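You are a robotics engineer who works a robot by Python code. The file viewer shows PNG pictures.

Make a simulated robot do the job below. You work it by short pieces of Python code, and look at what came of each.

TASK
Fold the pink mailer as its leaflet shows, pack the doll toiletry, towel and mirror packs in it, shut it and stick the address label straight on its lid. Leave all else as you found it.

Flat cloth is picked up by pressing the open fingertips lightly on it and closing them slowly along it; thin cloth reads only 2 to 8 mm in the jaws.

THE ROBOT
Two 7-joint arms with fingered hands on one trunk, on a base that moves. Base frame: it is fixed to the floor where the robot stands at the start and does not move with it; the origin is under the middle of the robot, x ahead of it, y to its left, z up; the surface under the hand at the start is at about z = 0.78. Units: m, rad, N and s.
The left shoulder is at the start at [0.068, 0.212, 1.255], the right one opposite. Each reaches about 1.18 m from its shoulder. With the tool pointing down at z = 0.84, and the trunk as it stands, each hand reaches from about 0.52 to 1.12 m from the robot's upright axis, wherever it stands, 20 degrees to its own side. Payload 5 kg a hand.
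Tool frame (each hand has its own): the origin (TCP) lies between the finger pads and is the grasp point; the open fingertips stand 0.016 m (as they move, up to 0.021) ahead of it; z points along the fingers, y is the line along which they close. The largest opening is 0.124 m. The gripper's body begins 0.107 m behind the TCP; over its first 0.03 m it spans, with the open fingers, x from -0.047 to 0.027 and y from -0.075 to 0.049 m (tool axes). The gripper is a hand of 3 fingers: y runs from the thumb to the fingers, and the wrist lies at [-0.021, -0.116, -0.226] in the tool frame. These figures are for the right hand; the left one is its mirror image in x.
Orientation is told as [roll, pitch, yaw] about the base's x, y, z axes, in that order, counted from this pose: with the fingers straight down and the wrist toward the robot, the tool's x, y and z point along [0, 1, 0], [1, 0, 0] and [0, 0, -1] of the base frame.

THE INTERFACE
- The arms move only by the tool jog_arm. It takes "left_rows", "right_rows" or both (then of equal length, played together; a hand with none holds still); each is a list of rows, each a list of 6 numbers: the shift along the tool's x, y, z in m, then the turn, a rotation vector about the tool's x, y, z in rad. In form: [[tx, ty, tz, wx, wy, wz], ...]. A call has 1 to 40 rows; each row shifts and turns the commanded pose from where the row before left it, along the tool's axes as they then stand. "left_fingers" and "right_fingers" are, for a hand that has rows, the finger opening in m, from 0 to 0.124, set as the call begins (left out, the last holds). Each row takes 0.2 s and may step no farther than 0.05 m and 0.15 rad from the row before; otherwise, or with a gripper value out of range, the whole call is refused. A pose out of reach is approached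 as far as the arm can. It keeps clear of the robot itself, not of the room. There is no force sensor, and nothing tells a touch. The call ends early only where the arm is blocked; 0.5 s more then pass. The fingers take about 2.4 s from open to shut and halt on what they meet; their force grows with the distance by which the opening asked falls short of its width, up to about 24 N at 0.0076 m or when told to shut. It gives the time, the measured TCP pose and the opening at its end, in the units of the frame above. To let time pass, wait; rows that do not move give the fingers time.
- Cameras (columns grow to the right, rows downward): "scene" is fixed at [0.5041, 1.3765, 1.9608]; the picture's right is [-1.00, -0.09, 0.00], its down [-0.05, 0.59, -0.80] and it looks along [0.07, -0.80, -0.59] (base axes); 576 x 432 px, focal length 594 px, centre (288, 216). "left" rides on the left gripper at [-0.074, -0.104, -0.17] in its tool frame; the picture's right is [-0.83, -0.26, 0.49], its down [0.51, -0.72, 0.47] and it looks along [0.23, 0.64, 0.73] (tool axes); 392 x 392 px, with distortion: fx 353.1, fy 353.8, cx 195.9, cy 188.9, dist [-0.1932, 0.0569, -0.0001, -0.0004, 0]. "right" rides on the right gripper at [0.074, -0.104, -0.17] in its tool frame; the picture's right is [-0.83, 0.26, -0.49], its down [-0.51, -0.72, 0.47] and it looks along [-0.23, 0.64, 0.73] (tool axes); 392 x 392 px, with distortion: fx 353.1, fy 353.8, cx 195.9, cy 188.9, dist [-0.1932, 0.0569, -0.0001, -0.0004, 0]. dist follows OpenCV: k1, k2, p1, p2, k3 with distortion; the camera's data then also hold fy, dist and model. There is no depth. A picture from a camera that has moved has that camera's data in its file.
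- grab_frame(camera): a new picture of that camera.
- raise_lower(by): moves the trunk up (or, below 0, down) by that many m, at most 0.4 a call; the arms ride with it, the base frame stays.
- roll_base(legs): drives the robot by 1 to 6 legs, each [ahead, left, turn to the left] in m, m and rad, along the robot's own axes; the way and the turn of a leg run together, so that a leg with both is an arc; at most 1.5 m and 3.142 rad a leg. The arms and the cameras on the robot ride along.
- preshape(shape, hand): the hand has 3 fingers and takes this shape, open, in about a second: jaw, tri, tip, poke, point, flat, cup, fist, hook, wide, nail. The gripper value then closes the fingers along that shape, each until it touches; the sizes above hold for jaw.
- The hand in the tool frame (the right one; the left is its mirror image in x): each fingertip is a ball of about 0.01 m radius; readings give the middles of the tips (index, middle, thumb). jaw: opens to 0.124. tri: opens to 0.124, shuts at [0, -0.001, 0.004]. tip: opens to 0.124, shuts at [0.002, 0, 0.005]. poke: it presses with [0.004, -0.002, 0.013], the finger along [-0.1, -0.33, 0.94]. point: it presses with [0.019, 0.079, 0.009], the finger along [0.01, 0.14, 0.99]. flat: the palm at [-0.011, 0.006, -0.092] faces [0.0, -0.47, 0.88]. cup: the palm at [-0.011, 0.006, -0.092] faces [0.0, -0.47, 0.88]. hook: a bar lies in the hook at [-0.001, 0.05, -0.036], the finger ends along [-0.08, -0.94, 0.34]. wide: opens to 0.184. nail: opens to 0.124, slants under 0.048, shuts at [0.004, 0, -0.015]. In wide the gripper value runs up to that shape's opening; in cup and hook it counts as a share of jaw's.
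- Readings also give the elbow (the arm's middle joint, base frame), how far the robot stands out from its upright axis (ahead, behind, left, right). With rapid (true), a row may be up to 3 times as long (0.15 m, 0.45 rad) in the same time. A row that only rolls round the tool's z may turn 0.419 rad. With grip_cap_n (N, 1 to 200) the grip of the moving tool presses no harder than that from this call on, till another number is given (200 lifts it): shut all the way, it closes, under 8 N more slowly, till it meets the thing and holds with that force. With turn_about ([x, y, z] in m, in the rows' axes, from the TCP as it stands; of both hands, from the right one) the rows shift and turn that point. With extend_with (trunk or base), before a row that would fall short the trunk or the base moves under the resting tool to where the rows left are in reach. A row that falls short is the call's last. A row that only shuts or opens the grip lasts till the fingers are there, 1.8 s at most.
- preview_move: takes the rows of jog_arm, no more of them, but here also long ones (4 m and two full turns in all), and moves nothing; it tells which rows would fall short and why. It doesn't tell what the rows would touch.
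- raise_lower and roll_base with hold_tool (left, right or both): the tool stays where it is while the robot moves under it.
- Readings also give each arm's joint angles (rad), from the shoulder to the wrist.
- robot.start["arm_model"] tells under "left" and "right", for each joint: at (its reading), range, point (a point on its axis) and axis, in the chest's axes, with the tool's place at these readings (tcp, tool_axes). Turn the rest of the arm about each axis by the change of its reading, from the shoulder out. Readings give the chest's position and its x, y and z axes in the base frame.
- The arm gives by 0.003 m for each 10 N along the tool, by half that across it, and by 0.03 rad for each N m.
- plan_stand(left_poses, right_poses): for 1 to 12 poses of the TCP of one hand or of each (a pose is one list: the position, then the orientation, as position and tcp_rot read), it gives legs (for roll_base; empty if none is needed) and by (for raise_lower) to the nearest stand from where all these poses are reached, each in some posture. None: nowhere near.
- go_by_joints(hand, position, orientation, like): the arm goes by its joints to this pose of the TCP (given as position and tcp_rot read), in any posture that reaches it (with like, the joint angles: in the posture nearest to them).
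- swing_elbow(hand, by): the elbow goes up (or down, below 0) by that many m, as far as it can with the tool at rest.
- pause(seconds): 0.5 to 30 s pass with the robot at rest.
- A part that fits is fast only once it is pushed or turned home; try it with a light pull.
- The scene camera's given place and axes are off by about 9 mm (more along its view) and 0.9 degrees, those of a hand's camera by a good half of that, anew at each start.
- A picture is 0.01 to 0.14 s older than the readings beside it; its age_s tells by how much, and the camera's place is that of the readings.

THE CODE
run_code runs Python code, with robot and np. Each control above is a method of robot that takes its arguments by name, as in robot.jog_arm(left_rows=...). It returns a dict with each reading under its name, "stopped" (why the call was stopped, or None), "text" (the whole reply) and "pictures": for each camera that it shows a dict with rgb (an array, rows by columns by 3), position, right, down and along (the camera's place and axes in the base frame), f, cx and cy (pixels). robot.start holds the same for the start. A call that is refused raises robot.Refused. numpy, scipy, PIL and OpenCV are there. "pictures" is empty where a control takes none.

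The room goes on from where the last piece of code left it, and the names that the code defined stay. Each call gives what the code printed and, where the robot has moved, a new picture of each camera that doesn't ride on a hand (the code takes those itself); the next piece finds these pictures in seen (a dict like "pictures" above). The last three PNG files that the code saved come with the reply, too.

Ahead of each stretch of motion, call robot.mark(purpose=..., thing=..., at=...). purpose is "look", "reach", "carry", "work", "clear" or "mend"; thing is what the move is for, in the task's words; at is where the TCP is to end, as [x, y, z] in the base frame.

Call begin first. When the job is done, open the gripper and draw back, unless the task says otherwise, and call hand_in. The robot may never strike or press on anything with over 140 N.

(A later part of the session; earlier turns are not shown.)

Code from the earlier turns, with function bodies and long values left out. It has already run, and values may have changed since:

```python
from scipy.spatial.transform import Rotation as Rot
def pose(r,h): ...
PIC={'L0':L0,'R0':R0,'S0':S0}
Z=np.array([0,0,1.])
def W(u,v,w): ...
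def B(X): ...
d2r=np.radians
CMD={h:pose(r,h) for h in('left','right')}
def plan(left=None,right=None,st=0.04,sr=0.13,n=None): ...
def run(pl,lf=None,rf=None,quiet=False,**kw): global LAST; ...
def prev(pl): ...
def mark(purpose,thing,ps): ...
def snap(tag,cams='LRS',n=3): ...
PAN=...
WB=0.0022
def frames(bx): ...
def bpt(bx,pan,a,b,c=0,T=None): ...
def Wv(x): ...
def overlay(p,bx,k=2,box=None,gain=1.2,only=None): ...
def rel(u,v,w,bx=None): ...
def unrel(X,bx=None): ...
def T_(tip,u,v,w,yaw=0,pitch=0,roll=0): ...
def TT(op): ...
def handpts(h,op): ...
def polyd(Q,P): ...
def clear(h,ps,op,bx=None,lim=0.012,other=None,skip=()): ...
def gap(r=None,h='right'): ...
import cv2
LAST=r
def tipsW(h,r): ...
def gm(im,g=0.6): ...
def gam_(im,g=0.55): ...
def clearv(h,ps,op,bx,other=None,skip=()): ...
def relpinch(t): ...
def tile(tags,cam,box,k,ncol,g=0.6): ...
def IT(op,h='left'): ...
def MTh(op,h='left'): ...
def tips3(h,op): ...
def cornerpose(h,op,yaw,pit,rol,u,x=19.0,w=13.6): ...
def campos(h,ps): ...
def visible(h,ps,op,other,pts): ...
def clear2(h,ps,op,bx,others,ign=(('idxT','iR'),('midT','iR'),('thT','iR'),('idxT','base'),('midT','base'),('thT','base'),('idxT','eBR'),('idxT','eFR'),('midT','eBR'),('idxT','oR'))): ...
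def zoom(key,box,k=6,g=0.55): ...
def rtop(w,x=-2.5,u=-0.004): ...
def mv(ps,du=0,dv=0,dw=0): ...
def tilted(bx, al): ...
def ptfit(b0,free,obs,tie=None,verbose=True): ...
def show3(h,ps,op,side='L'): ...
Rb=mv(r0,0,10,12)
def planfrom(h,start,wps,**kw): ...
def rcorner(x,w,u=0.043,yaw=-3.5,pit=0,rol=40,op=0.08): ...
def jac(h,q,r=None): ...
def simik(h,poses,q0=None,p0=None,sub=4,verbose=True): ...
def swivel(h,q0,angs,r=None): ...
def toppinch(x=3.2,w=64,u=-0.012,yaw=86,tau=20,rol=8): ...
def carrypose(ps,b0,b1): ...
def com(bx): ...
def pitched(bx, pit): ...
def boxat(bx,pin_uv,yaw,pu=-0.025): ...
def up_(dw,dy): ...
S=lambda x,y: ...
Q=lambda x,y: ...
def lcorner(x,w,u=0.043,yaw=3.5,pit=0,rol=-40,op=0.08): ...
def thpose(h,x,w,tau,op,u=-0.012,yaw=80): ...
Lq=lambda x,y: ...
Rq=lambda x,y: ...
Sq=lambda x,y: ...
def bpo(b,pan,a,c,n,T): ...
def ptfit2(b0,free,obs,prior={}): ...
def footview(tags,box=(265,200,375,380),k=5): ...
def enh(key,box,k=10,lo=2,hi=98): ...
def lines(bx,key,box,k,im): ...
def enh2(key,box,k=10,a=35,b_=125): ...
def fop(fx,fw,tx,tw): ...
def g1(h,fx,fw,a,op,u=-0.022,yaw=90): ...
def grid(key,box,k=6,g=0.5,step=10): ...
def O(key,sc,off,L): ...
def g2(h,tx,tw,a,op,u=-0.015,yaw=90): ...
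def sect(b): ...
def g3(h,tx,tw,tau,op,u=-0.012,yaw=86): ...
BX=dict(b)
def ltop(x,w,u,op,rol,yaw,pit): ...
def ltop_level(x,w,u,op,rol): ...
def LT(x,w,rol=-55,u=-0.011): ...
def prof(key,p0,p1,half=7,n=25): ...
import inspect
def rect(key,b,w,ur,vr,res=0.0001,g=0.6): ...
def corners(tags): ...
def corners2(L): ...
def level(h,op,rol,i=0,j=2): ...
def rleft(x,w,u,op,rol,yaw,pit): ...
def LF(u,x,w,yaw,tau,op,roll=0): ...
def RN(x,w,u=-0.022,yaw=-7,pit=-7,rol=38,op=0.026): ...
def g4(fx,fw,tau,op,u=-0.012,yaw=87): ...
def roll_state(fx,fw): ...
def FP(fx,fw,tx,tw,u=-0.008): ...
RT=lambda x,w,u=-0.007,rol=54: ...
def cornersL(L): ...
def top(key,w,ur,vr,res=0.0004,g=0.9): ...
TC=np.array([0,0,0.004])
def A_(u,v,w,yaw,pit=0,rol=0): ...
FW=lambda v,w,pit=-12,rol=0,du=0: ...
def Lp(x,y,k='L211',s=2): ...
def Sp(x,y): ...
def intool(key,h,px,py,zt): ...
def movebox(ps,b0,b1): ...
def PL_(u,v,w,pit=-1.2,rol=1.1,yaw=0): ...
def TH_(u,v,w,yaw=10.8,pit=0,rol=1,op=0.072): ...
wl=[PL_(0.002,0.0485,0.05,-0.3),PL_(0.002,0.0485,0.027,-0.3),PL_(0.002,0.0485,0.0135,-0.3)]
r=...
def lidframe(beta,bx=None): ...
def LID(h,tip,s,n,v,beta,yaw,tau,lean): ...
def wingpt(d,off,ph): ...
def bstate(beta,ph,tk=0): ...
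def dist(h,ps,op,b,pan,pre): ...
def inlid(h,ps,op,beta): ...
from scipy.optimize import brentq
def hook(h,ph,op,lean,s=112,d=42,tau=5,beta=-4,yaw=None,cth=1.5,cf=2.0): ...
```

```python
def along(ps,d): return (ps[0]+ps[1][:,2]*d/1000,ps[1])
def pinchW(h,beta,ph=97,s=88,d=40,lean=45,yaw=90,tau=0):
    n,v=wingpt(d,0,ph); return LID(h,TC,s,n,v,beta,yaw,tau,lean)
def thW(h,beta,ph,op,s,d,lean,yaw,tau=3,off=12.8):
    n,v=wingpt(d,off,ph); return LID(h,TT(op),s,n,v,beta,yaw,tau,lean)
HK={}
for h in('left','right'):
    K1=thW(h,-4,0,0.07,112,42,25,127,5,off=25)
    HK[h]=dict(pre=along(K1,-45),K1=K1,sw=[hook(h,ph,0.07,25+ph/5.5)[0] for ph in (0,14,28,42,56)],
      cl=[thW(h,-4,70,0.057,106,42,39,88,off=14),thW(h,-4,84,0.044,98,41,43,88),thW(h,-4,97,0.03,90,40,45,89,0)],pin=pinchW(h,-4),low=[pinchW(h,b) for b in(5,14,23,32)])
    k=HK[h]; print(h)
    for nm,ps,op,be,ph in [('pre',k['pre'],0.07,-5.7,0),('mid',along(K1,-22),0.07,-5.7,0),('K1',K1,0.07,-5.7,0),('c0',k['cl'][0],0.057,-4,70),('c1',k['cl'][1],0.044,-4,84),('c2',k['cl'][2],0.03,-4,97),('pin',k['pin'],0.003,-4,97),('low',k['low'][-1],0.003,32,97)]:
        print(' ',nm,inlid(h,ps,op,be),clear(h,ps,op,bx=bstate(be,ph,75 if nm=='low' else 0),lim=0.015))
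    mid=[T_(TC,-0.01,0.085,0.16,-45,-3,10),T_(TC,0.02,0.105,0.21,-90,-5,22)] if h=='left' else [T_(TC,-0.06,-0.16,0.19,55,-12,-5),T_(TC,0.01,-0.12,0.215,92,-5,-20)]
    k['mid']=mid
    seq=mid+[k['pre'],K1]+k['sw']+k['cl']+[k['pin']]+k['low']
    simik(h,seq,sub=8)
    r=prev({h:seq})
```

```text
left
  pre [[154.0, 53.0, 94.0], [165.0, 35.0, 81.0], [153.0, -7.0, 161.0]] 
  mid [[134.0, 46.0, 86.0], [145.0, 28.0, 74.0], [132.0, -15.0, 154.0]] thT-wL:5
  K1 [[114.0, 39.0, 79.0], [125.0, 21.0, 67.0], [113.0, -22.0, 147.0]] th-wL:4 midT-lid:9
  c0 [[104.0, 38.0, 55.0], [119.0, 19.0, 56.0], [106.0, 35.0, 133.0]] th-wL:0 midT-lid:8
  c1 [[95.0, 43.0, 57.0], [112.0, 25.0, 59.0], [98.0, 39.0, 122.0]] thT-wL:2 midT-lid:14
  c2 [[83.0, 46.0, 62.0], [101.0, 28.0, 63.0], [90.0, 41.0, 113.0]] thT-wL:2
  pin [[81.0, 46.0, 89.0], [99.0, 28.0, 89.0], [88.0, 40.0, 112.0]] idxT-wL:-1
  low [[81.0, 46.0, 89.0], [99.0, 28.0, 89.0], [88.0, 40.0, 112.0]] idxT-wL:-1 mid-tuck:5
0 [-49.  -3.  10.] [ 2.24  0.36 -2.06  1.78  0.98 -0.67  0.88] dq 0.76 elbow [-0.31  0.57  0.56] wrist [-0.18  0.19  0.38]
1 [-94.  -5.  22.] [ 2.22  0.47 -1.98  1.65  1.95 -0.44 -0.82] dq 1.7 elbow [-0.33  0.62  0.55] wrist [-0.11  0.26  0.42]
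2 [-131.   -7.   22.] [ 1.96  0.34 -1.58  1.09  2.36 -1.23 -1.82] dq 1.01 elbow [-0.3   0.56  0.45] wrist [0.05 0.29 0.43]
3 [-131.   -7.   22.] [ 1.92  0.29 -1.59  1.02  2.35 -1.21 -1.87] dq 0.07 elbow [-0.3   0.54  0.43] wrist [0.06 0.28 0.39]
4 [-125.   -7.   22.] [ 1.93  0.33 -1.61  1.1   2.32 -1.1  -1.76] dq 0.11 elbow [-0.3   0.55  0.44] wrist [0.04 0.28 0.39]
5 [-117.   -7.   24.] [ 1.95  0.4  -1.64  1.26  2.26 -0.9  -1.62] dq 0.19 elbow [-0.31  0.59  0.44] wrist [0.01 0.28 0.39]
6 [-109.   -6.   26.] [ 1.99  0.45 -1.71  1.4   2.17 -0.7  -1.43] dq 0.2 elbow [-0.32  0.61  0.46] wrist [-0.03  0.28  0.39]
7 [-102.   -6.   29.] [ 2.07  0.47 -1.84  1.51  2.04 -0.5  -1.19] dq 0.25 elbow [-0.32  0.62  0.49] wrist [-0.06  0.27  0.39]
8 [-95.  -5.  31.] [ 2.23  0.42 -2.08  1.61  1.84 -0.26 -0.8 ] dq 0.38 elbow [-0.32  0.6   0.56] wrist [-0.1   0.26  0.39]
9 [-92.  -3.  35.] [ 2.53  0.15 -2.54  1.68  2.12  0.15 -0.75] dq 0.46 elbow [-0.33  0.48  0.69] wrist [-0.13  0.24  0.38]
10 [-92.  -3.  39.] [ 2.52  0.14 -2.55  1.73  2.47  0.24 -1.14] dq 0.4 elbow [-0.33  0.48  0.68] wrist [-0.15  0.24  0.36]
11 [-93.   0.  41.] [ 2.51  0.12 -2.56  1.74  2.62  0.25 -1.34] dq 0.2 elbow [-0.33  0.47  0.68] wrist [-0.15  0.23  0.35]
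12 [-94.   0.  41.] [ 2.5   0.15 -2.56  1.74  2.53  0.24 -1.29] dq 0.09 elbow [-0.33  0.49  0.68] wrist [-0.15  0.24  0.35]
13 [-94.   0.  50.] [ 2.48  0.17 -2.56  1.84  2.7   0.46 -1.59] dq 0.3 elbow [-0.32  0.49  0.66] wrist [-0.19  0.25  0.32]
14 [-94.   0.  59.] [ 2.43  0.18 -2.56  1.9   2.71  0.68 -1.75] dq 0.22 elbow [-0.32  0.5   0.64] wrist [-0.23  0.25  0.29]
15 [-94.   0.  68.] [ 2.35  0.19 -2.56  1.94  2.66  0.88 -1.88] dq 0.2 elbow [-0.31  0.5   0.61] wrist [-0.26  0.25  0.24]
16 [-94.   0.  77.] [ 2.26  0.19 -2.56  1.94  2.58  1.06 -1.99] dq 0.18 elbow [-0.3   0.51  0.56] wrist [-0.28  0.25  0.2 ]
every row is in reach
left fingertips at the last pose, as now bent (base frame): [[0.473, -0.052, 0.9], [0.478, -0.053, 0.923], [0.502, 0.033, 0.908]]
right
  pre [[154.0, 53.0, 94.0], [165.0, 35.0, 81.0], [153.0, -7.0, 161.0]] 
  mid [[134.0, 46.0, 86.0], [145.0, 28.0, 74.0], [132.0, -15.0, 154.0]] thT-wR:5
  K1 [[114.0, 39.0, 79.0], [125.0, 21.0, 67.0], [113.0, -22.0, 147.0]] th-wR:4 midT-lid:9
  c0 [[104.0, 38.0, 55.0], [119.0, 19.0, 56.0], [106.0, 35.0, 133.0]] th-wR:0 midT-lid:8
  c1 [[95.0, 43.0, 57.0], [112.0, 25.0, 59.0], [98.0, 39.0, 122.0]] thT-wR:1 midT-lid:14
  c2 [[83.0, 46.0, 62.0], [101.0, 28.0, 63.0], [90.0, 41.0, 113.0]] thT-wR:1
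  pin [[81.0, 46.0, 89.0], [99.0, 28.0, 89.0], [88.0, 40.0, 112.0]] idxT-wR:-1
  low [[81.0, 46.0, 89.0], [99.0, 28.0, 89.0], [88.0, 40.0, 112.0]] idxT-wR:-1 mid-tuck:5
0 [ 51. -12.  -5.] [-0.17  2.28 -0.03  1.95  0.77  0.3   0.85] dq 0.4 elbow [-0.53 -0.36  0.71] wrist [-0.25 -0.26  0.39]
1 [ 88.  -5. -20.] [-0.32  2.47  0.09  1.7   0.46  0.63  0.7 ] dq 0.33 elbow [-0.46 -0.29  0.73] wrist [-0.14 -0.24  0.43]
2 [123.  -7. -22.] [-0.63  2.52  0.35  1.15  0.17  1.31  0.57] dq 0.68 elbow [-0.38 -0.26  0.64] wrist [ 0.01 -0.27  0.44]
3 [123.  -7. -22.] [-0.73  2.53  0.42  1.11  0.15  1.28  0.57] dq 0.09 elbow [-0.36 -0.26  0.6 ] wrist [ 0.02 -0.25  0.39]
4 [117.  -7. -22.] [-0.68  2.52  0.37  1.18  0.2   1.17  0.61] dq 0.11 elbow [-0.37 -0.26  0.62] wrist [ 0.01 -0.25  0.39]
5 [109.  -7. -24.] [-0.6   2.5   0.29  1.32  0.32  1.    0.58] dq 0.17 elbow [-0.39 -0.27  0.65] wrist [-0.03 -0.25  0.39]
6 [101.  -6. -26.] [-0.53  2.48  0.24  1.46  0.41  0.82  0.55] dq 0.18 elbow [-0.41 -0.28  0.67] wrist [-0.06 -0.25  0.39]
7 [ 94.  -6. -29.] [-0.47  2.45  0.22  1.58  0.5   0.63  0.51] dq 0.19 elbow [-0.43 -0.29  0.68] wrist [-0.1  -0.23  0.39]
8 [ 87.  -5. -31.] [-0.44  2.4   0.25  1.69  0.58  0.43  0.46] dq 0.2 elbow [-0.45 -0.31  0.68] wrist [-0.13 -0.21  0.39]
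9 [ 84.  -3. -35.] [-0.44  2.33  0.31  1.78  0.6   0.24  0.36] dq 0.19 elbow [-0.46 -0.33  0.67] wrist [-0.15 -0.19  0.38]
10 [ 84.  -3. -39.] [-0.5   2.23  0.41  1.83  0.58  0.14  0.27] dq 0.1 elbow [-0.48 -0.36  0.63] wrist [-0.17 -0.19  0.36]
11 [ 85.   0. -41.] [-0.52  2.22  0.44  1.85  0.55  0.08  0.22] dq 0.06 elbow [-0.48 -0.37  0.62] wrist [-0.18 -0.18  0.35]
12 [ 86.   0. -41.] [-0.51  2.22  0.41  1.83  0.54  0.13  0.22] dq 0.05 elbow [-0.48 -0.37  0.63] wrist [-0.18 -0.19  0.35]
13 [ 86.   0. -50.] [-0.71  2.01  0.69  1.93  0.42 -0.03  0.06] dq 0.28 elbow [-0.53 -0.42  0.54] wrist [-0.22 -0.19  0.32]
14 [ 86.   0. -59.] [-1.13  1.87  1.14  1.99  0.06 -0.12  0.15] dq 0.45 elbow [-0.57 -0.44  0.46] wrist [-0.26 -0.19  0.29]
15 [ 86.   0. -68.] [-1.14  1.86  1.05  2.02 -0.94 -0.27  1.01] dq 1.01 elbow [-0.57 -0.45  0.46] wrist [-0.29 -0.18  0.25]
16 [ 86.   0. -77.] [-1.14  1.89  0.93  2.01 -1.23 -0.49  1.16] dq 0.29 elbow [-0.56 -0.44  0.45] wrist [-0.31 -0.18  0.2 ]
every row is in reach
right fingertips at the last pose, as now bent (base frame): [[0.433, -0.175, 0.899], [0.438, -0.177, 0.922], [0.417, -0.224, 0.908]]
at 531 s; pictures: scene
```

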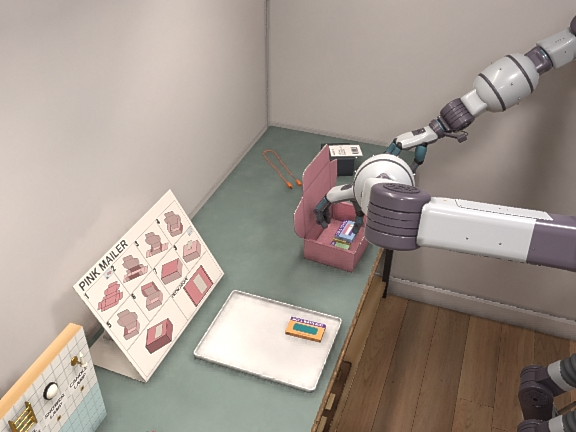

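```python
pl=plan(left=HK['left']['mid']+[HK['left']['pre']],right=HK['right']['mid']+[HK['right']['pre']],st=0.04,sr=0.12)
b=bstate(-5.7,0)
for a,c in zip(pl['left'],pl['right']): print(clear('left',a,0.07,bx=b,other=(c,0.07),lim=0.015),'|',clear('right',c,0.07,bx=b,lim=0.015))
if 'every row' in prev(pl)['text']:
    mark('reach','pink mailer: lid wings',HK['left']['K1'])
    r=run(pl,lf=0.07,rf=0.07,grip_cap_n=200)
    snap('224')
    cv2.imwrite('a.png',cv2.cvtColor(np.hstack([overlay(PIC['L224'],b,2,only=['lid','wL','wR','tuck','oL','front']),overlay(PIC['R224'],b,2,only=['lid','wR','wL','tuck','oR','front'])]),cv2.COLOR_RGB2BGR))
```

```text
| 
 | 
 | 
 | 
 | 
 | 
 | 
 | 
 | 
 | 
 | 
 | 
 | 
 | 
 | 
 | 
 | 
thT-wL:14 | 
 | 
every row is in reach
left fingertips at the last pose, as now bent (base frame): [[0.527, -0.03, 1.013], [0.541, -0.048, 1.022], [0.605, 0.015, 1.006]]
right fingertips at the last pose, as now bent (base frame): [[0.476, -0.225, 1.01], [0.497, -0.22, 1.019], [0.498, -0.272, 1.008]]
t 534.8 stopped None
left [0.0033 0.1372 0.236 ] [-130.6   -7.3   22.1] err mm [-4.6 -0.4  0.8] deg 0.3 open 0.0689 elbow [-0.3   0.56  0.45] q [1.953, 0.346, -1.541, 1.112, 2.323, -1.227, -1.805]
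   tips [[-0.0301, 0.1073, 0.2338], [-0.0123, 0.0925, 0.2434], [0.034, 0.1706, 0.2268]]
right [-0.0108 -0.1138  0.2342] [122.7  -7.5 -21.8] err mm [-1.1  0.4 -1. ] deg 0.1 open 0.0675 elbow [-0.39 -0.29  0.61] q [-0.682, 2.421, 0.564, 1.159, -0.031, 1.299, 0.693]
   tips [[-0.0404, -0.0788, 0.2327], [-0.0211, -0.0687, 0.2405], [0.0136, -0.1508, 0.2253]]
EXTRA ["left joints allow a turn about the tool's z of: [1.571, -1.396]", "right joints allow a turn about the tool's z of: [4.887, -6.109]"]
at 535 s; pictures: scene, a.png
```

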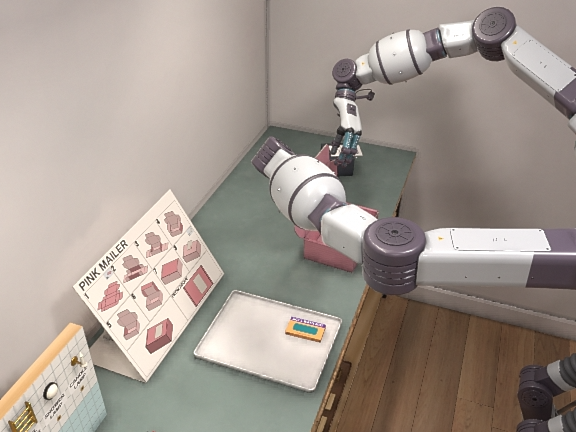

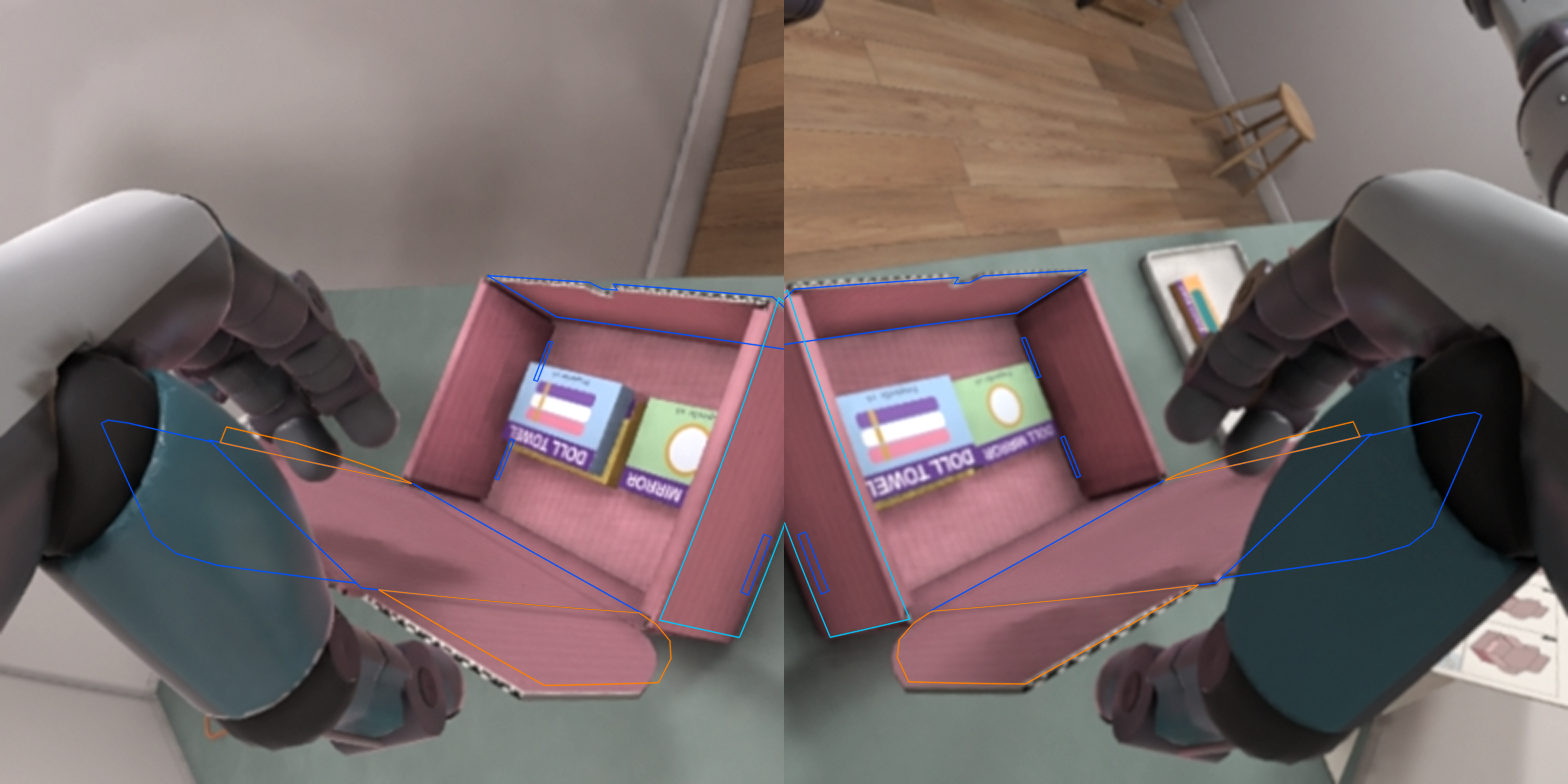

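```python
cv2.imwrite('a.png',cv2.cvtColor(zoom('L224',(150,120,392,360),5,0.6),cv2.COLOR_RGB2BGR))
cv2.imwrite('b.png',cv2.cvtColor(zoom('R224',(0,120,242,360),5,0.6),cv2.COLOR_RGB2BGR))
```

```text
at 535 s; pictures: a.png, b.png
```

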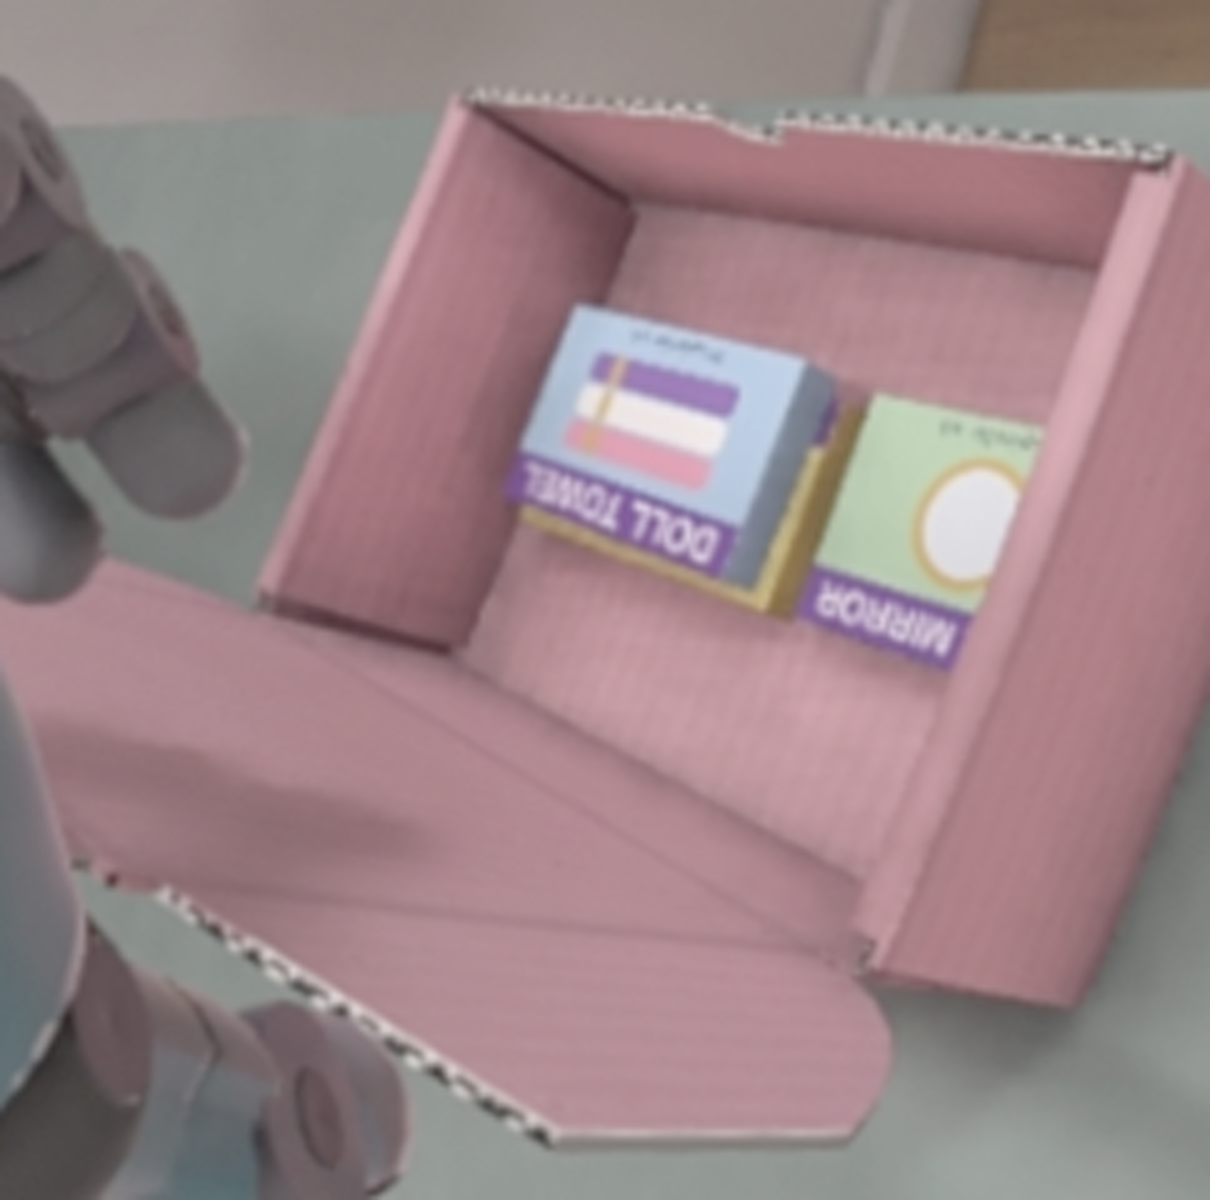

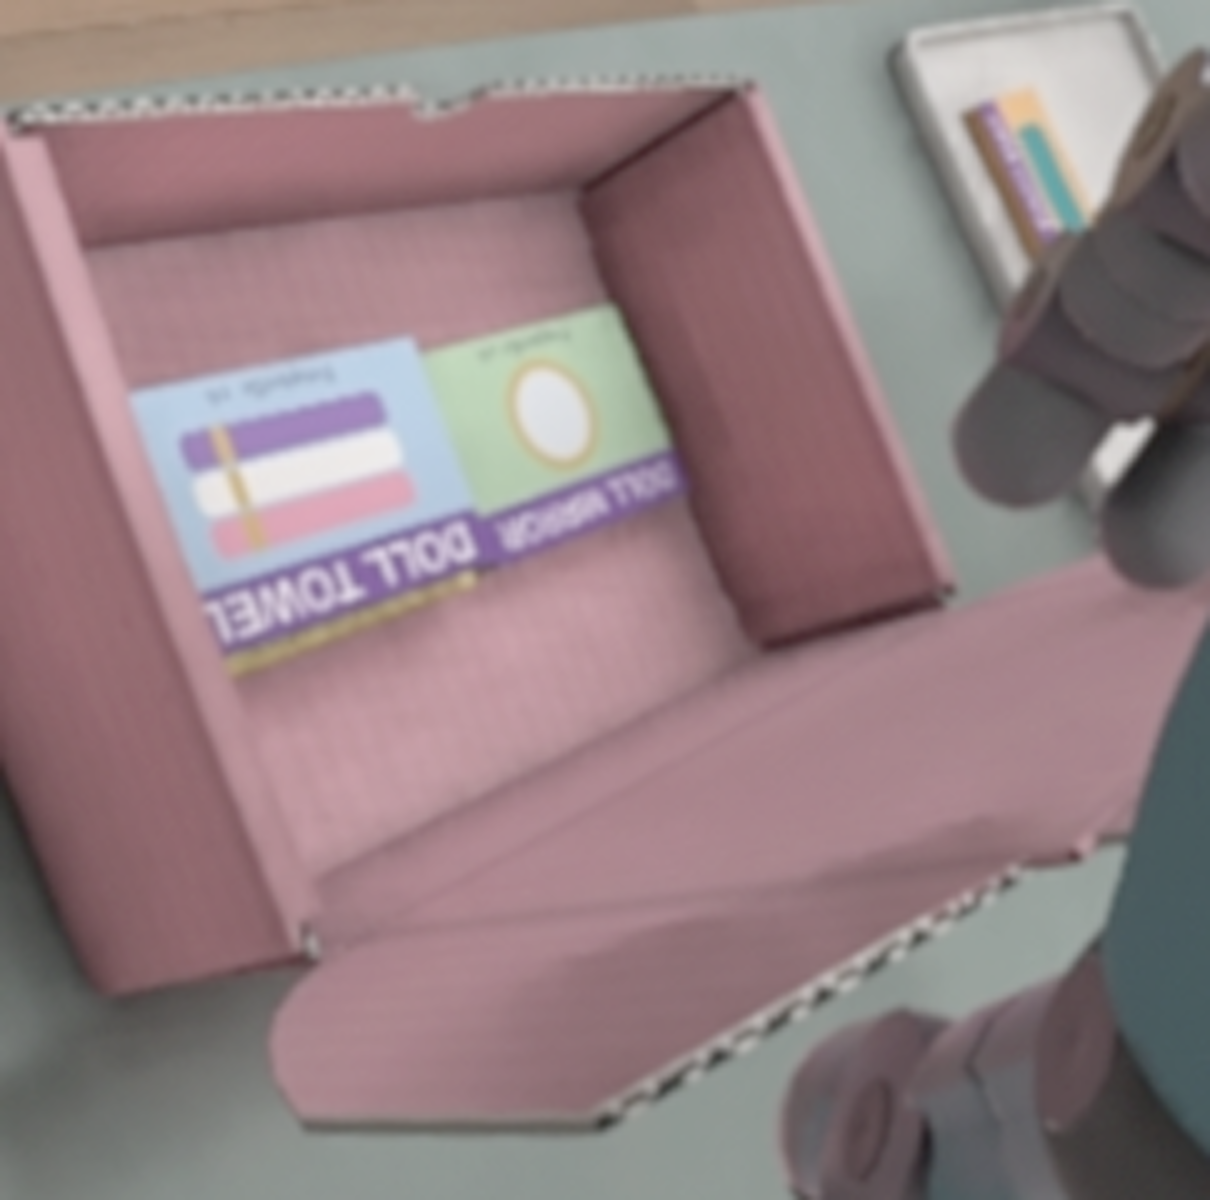

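```python
obL=O('L224',5,(0,0,150,120),[('wL',0.2683,0.1685,0,555,1140),('wL',0.2146,0.1685,0,853,1137),('wL',0.29,0.105,0,160,890),('oL',0.0775,0.116,0,1075,1005),('oL',0.0775,0.1895,0,878,972),('oL',-0.0775,0.1895,0,1183,160),('oR',-0.0775,-0.1895,0,460,97),('base',-0.0747,-0.1076,0.0013,637,205),('oR',0.0775,-0.1895,0,260,598)])
obR=O('R224',5,(0,0,0,120),[('wR',0.2683,-0.1685,0,600,1126),('wR',0.2146,-0.1685,0,305,1124),('wR',0.29,-0.105,0,1022,872),('oR',0.0775,-0.116,0,108,995),('oR',0.0775,-0.1895,0,297,955),('oL',-0.0775,0.1895,0,755,85),('base',-0.0747,0.1076,0.0013,582,192),('oL',0.0775,0.1895,0,953,590)])
bL_=ptfit2(b,['u','v','w','yaw','lid'],obL,prior={'w':(0,0.004)}); bR_=ptfit2(b,['u','v','w','yaw','lid'],obR,prior={'w':(0,0.004)})
for h,bb,wn,k in (('left',bL_,'wL',1),('right',bR_,'wR',-1)):
    dX=Wv(bpt(bb,wn,0.265,k*0.13))-Wv(bpt(b,wn,0.265,k*0.13)); e=CMD[h][0]-pose(LAST,h)[0]
    print(h,((B(dX+W(0,0,0)))*1000).round(1),((B(e+W(0,0,0)))*1000).round(1)); HK[h]['dx']=dX; HK[h]['e']=e
print(b['lid'])
```

```text
{'u': np.float64(-0.071), 'v': np.float64(0.015), 'w': np.float64(0.0028), 'yaw': np.float64(-4.7599), 'lid': np.float64(-3.3406)} [[1.7, 0.3], [0.4, -0.6], [0.4, 0.5], [-0.1, 1.3], [-2.1, -0.5], [-0.8, 0.6], [-1.0, -1.0], [0.9, -0.8], [-2.1, -0.3]]
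{'u': np.float64(-0.0741), 'v': np.float64(0.0161), 'w': np.float64(-0.0025), 'yaw': np.float64(-3.84), 'lid': np.float64(-3.8249)} [[-1.6, -0.1], [-0.3, -1.5], [0.3, 1.1], [0.6, 1.0], [2.8, 0.0], [0.1, -1.1], [-2.3, -0.1], [2.0, 0.1]]
left [ 4.5 -3.1  2.8] [ 4.6  0.4 -0.8]
right [ 1.  -0.5 -2.5] [ 1.1 -0.4  1. ]
-3.579086244942272
at 535 s; pictures: none, as the robot has not moved
```

```python
COR={'left':np.array([6.5,-1.5,1.0]),'right':np.array([1.5,-0.5,-0.5])}
def cz(h,ps): return mv(ps,*COR[h])
pl={h:[cz(h,along(HK[h]['K1'],-d)) for d in (32,16,0)] for h in HK}
r=run(pl)
for h in HK: print(h,inlid(h,pose(r,h),0.07,-5.7))
snap('225')
cv2.imwrite('a.png',cv2.cvtColor(np.hstack([overlay(PIC['L225'],bL_,2,only=['lid','wL','oL']),overlay(PIC['R225'],bR_,2,only=['lid','wR','oR'])]),cv2.COLOR_RGB2BGR))
```

```text
t 536.1 stopped None
left [0.0194 0.1208 0.1943] [-130.4   -7.1   22. ] err mm [-4.   0.1 -0.4] deg 0.4 open 0.0689 elbow [-0.29  0.53  0.43] q [1.909, 0.279, -1.553, 1.004, 2.313, -1.223, -1.862]
   tips [[-0.0139, 0.0907, 0.1919], [0.0039, 0.076, 0.2015], [0.05, 0.1542, 0.1853]]
right [ 0.0022 -0.1004  0.1932] [122.6  -7.3 -21.7] err mm [-0.7  0.8 -0. ] deg 0.1 open 0.0675 elbow [-0.37 -0.28  0.58] q [-0.771, 2.457, 0.579, 1.105, -0.009, 1.276, 0.656]
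   tips [[-0.0273, -0.0654, 0.1915], [-0.008, -0.0553, 0.1993], [0.0266, -0.1375, 0.1845]]
EXTRA ["left joints allow a turn about the tool's z of: [1.396, -1.571]", "right joints allow a turn about the tool's z of: [4.712, -6.109]"]
left [[115.0, 36.0, 78.0], [126.0, 18.0, 65.0], [114.0, -24.0, 145.0]]
right [[114.0, 38.0, 79.0], [125.0, 20.0, 66.0], [112.0, -22.0, 147.0]]
at 536 s; pictures: scene, a.png
```

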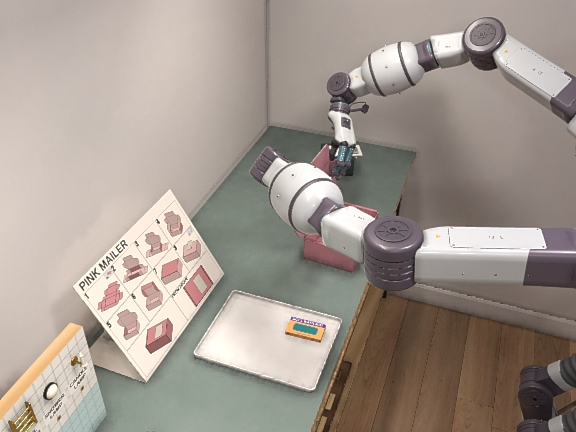

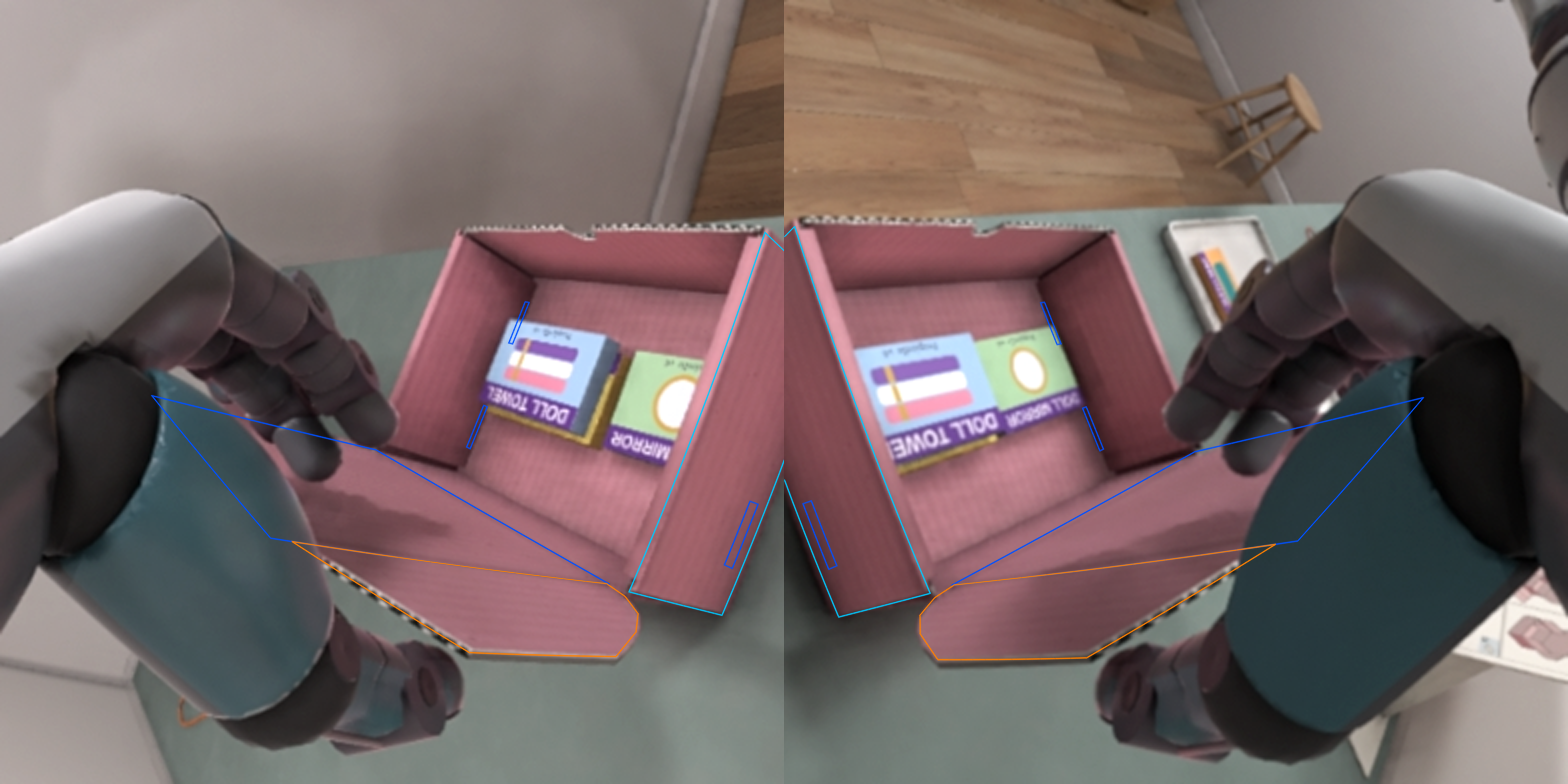

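```python
COR['left']=np.array([5.5,-1.5,1.0])
pl=plan(left=[cz('left',p) for p in HK['left']['sw']],right=[cz('right',p) for p in HK['right']['sw']],st=0.02,sr=0.08)
print(len(pl['left']),clear('left',pl['left'][-1],0.07,bx=bstate(-4,56),other=(pl['right'][-1],0.07),lim=0.03))
if 'every row' in prev(pl)['text']:
    mark('work','pink mailer: fold the lid wings in',HK['left']['pin'])
    r=run(pl)
    for h in HK: print(h,inlid(h,pose(r,h),0.07,-4))
    snap('226')
    b=bstate(-4,56)
    cv2.imwrite('a.png',cv2.cvtColor(np.hstack([overlay(PIC['L226'],b,2,only=['lid','wL','wR','oL']),overlay(PIC['R226'],b,2,only=['lid','wR','wL','oR'])]),cv2.COLOR_RGB2BGR))
```

```text
9 midT-lid:-3 th-wL:3 midT-tuck:5
every row is in reach
left fingertips at the last pose, as now bent (base frame): [[0.53, -0.075, 0.972], [0.55, -0.081, 0.984], [0.566, 0.008, 0.969]]
right fingertips at the last pose, as now bent (base frame): [[0.495, -0.174, 0.97], [0.514, -0.181, 0.982], [0.474, -0.261, 0.967]]
t 538.5 stopped None
left [-0.0072  0.1096  0.1967] [-95.1  -5.1  31.5] err mm [-4.   1.   0.6] deg 0.3 open 0.0689 elbow [-0.32  0.6   0.54] q [2.199, 0.424, -2.018, 1.599, 1.772, -0.305, -0.77]
   tips [[-0.0156, 0.0658, 0.1919], [0.0048, 0.064, 0.2059], [-0.0025, 0.1549, 0.1895]]
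right [-0.0217 -0.0858  0.194 ] [ 86.8  -4.9 -31.2] err mm [-1.  -0.2 -0.6] deg 0.2 open 0.0641 elbow [-0.47 -0.36  0.63] q [-0.511, 2.25, 0.457, 1.693, 0.056, 0.372, 0.874]
   tips [[-0.0238, -0.0463, 0.189], [-0.004, -0.0452, 0.2014], [-0.0211, -0.1293, 0.1876]]
EXTRA ["left joints allow a turn about the tool's z of: [2.793, 0.0]", "right joints allow a turn about the tool's z of: [3.316, -4.189]"]
left [[116.0, 33.0, 52.0], [130.0, 12.0, 53.0], [114.0, 24.0, 142.0]]
right [[113.0, 33.0, 53.0], [127.0, 13.0, 54.0], [111.0, 24.0, 144.0]]
at 538 s; pictures: scene, a.png
```

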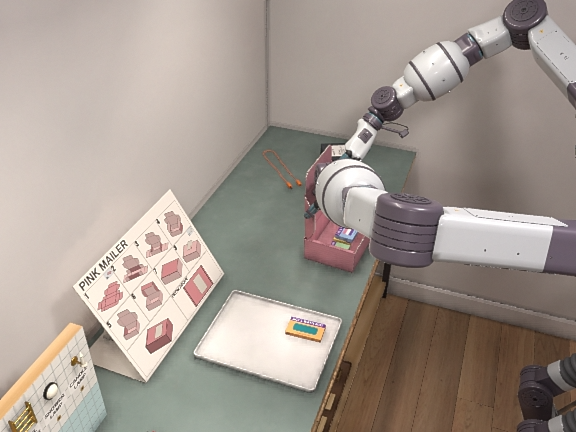

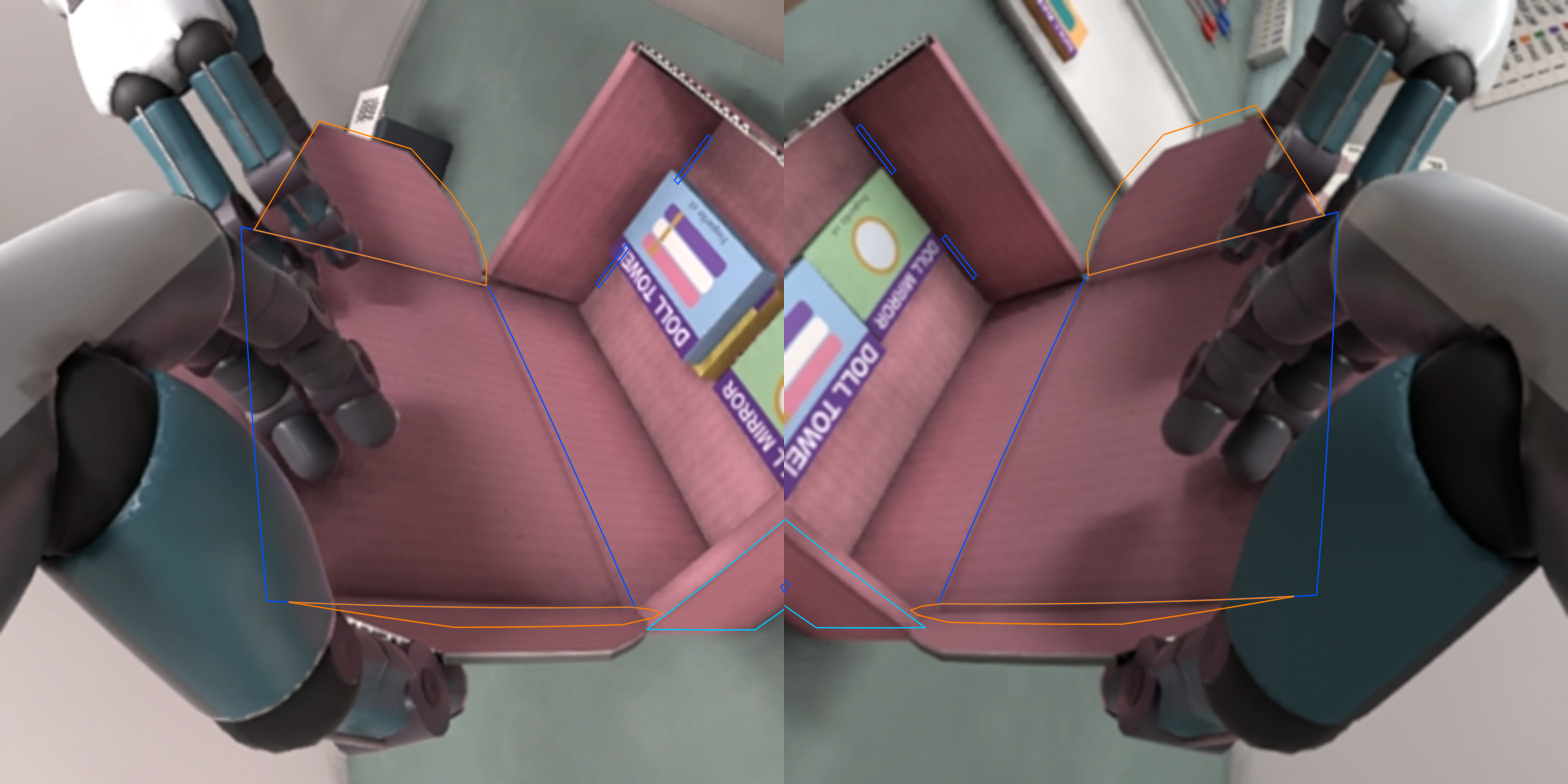

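```python
rows=[(62,0.06,109,42,37,90,14),(70,0.05,105,42,39,89,13),(78,0.04,101,41,41,88,12.5),(86,0.03,97,41,43,88,12.5),(93,0.03,93,40,44,89,12.5),(100,0.03,90,40,45,90,12.5)]
pl={h:[cz(h,thW(h,-3,ph,op,s,d,le,y,2,off)) for ph,op,s,d,le,y,off in rows] for h in HK}
if 'every row' in prev(pl)['text']:
    r=run(pl,lf=0.03,rf=0.03)
    for h in HK: print(h,inlid(h,pose(r,h),0.03,-3))
    snap('227')
    b=bstate(-3,98)
    cv2.imwrite('a.png',cv2.cvtColor(np.hstack([overlay(PIC['L227'],b,2,only=['lid','wL','wR','oL']),overlay(PIC['R227'],b,2,only=['lid','wR','wL','oR'])]),cv2.COLOR_RGB2BGR))
```

```text
every row is in reach
left fingertips at the last pose, as now bent (base frame): [[0.51, -0.082, 0.944], [0.526, -0.088, 0.961], [0.542, 0.002, 0.947]]
right fingertips at the last pose, as now bent (base frame): [[0.482, -0.161, 0.941], [0.499, -0.164, 0.957], [0.461, -0.241, 0.945]]
t 540.3 stopped None
left [-0.028   0.0972  0.173 ] [-93.5  -1.9  42.2] err mm [-4.6  0.2  1.8] deg 0.4 open 0.0181 elbow [-0.32  0.61  0.51] q [2.122, 0.449, -1.963, 1.744, 0.808, -0.38, -0.009]
   tips [[-0.0334, 0.0893, 0.1664], [-0.0165, 0.0822, 0.1806], [-0.0269, 0.113, 0.1709]]
right [-0.0422 -0.0702  0.1704] [ 85.7  -2.1 -42.3] err mm [-2.9  1.1  0.7] deg 0.4 open 0.0314 elbow [-0.49 -0.39  0.59] q [-0.578, 2.138, 0.553, 1.864, -0.033, 0.077, 0.738]
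   tips [[-0.0433, -0.0457, 0.1622], [-0.0258, -0.048, 0.1781], [-0.0407, -0.1063, 0.1668]]
EXTRA ["left joints allow a turn about the tool's z of: [0.349, -3.491]", "right joints allow a turn about the tool's z of: [2.967, -4.014]"]
left [[87.0, 46.0, 58.0], [105.0, 29.0, 59.0], [93.0, 41.0, 109.0]]
right [[85.0, 49.0, 59.0], [103.0, 31.0, 60.0], [90.0, 43.0, 110.0]]
at 541 s; pictures: scene, a.png
```

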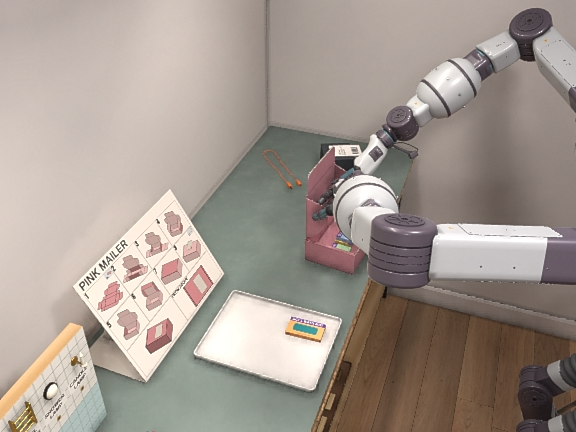

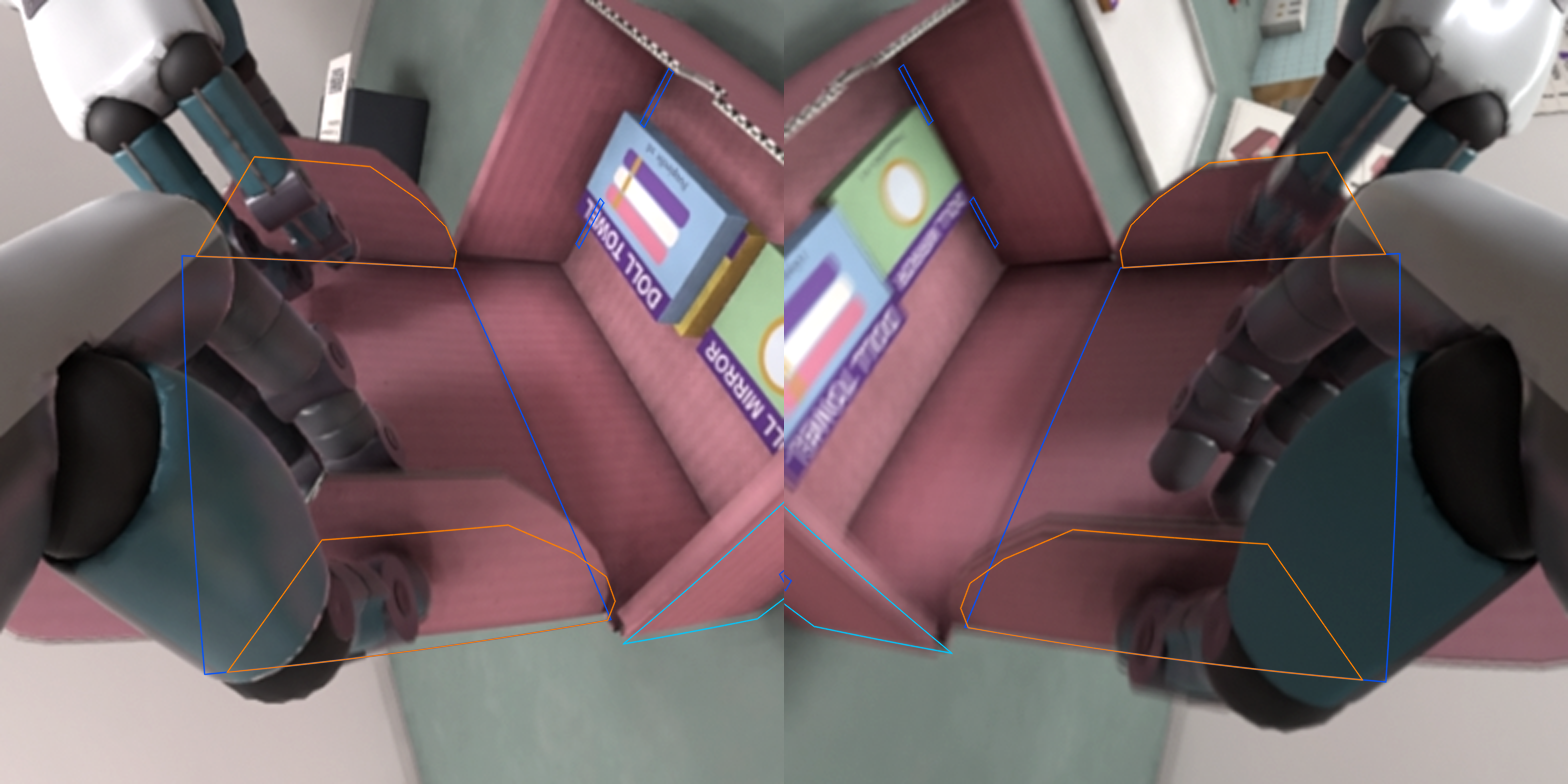

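```python
r=robot.pause(seconds=0.5); LAST=r
def inlidR(h,beta,r=None):
    r=r or LAST; k=1 if h=='left' else -1; p,R=pose(r,h); o,es,en,ev=lidframe(beta); X=p+np.array(r[h+'_fingertips'])@R.T-o
    return (np.c_[X@es,X@en,k*X@ev]*1000).round(0).tolist()
for h in HK: print(h,r[h+'_opening'],gap(h=h),inlidR(h,-3))
snap('228')
cv2.imwrite('a.png',cv2.cvtColor(np.hstack([overlay(PIC['L228'],b,2,only=['lid','wL','wR','oL']),overlay(PIC['R228'],b,2,only=['lid','wR','wL','oR'])]),cv2.COLOR_RGB2BGR))
```

```text
left 0.032 0.0326 [[86.0, 44.0, 60.0], [104.0, 25.0, 60.0], [91.0, 38.0, 114.0]]
right 0.0282 0.0269 [[85.0, 47.0, 61.0], [102.0, 31.0, 62.0], [89.0, 43.0, 109.0]]
at 542 s; pictures: scene, a.png
```

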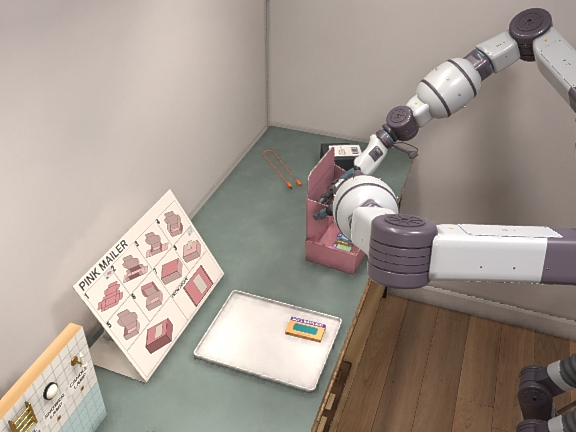

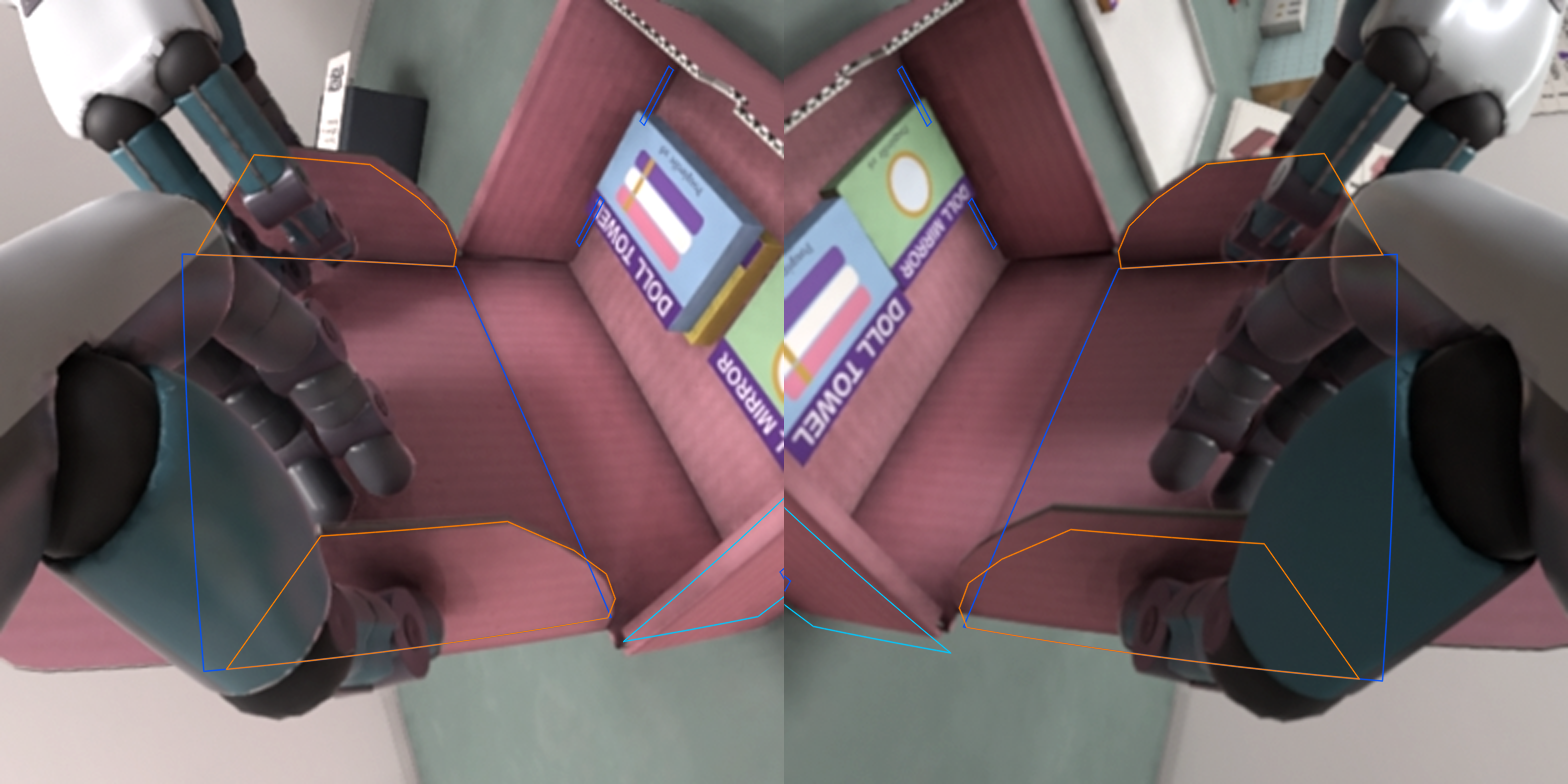

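```python
obL=O('L228',2,(0,0,0,0),[('wL',0.2146,0.1685,0,513,519),('wR',0.2146,-0.1685,0,378,157),('oL',0.0775,0.1895,0,626,652),('oR',0.0775,-0.1895,0,461,252),('base',0.0747,-0.1076,0.0013,570,262)])
obR=O('R228',2,(784,0,0,0),[('wR',0.2146,-0.1685,0,1052,506),('wL',0.2146,0.1685,0,1209,161),('oR',0.0775,-0.1895,0,941,634),('oL',0.0775,0.1895,0,1116,248),('base',0.0747,0.1076,0.0013,1005,259)])
b8=ptfit2(b,['u','v','yaw','lid','wL','wR'],obL+obR,prior={'lid':(0,4)})
cv2.imwrite('a.png',cv2.cvtColor(np.hstack([overlay(PIC['L228'],b8,2,only=['lid','wL','wR','oL','front','tuck']),overlay(PIC['R228'],b8,2,only=['lid','wR','wL','oR','front','tuck'])]),cv2.COLOR_RGB2BGR))
cv2.imwrite('b.png',cv2.cvtColor(overlay(PIC['S228'],b8,7,box=(285,135,395,280),only=['lid','tuck','oL','back']),cv2.COLOR_RGB2BGR))
```

```text
{'u': np.float64(-0.079), 'v': np.float64(0.0234), 'yaw': np.float64(-5.7083), 'lid': np.float64(-0.3768), 'wL': np.float64(102.7711), 'wR': np.float64(94.2945)} [[0.1, -0.1], [-0.2, -3.8], [1.2, -1.1], [-1.8, -3.4], [1.4, 1.0], [3.0, -0.0], [-2.1, -0.3], [2.0, -0.4], [5.1, 0.6], [3.1, 4.0]]
at 542 s; pictures: a.png, b.png
```

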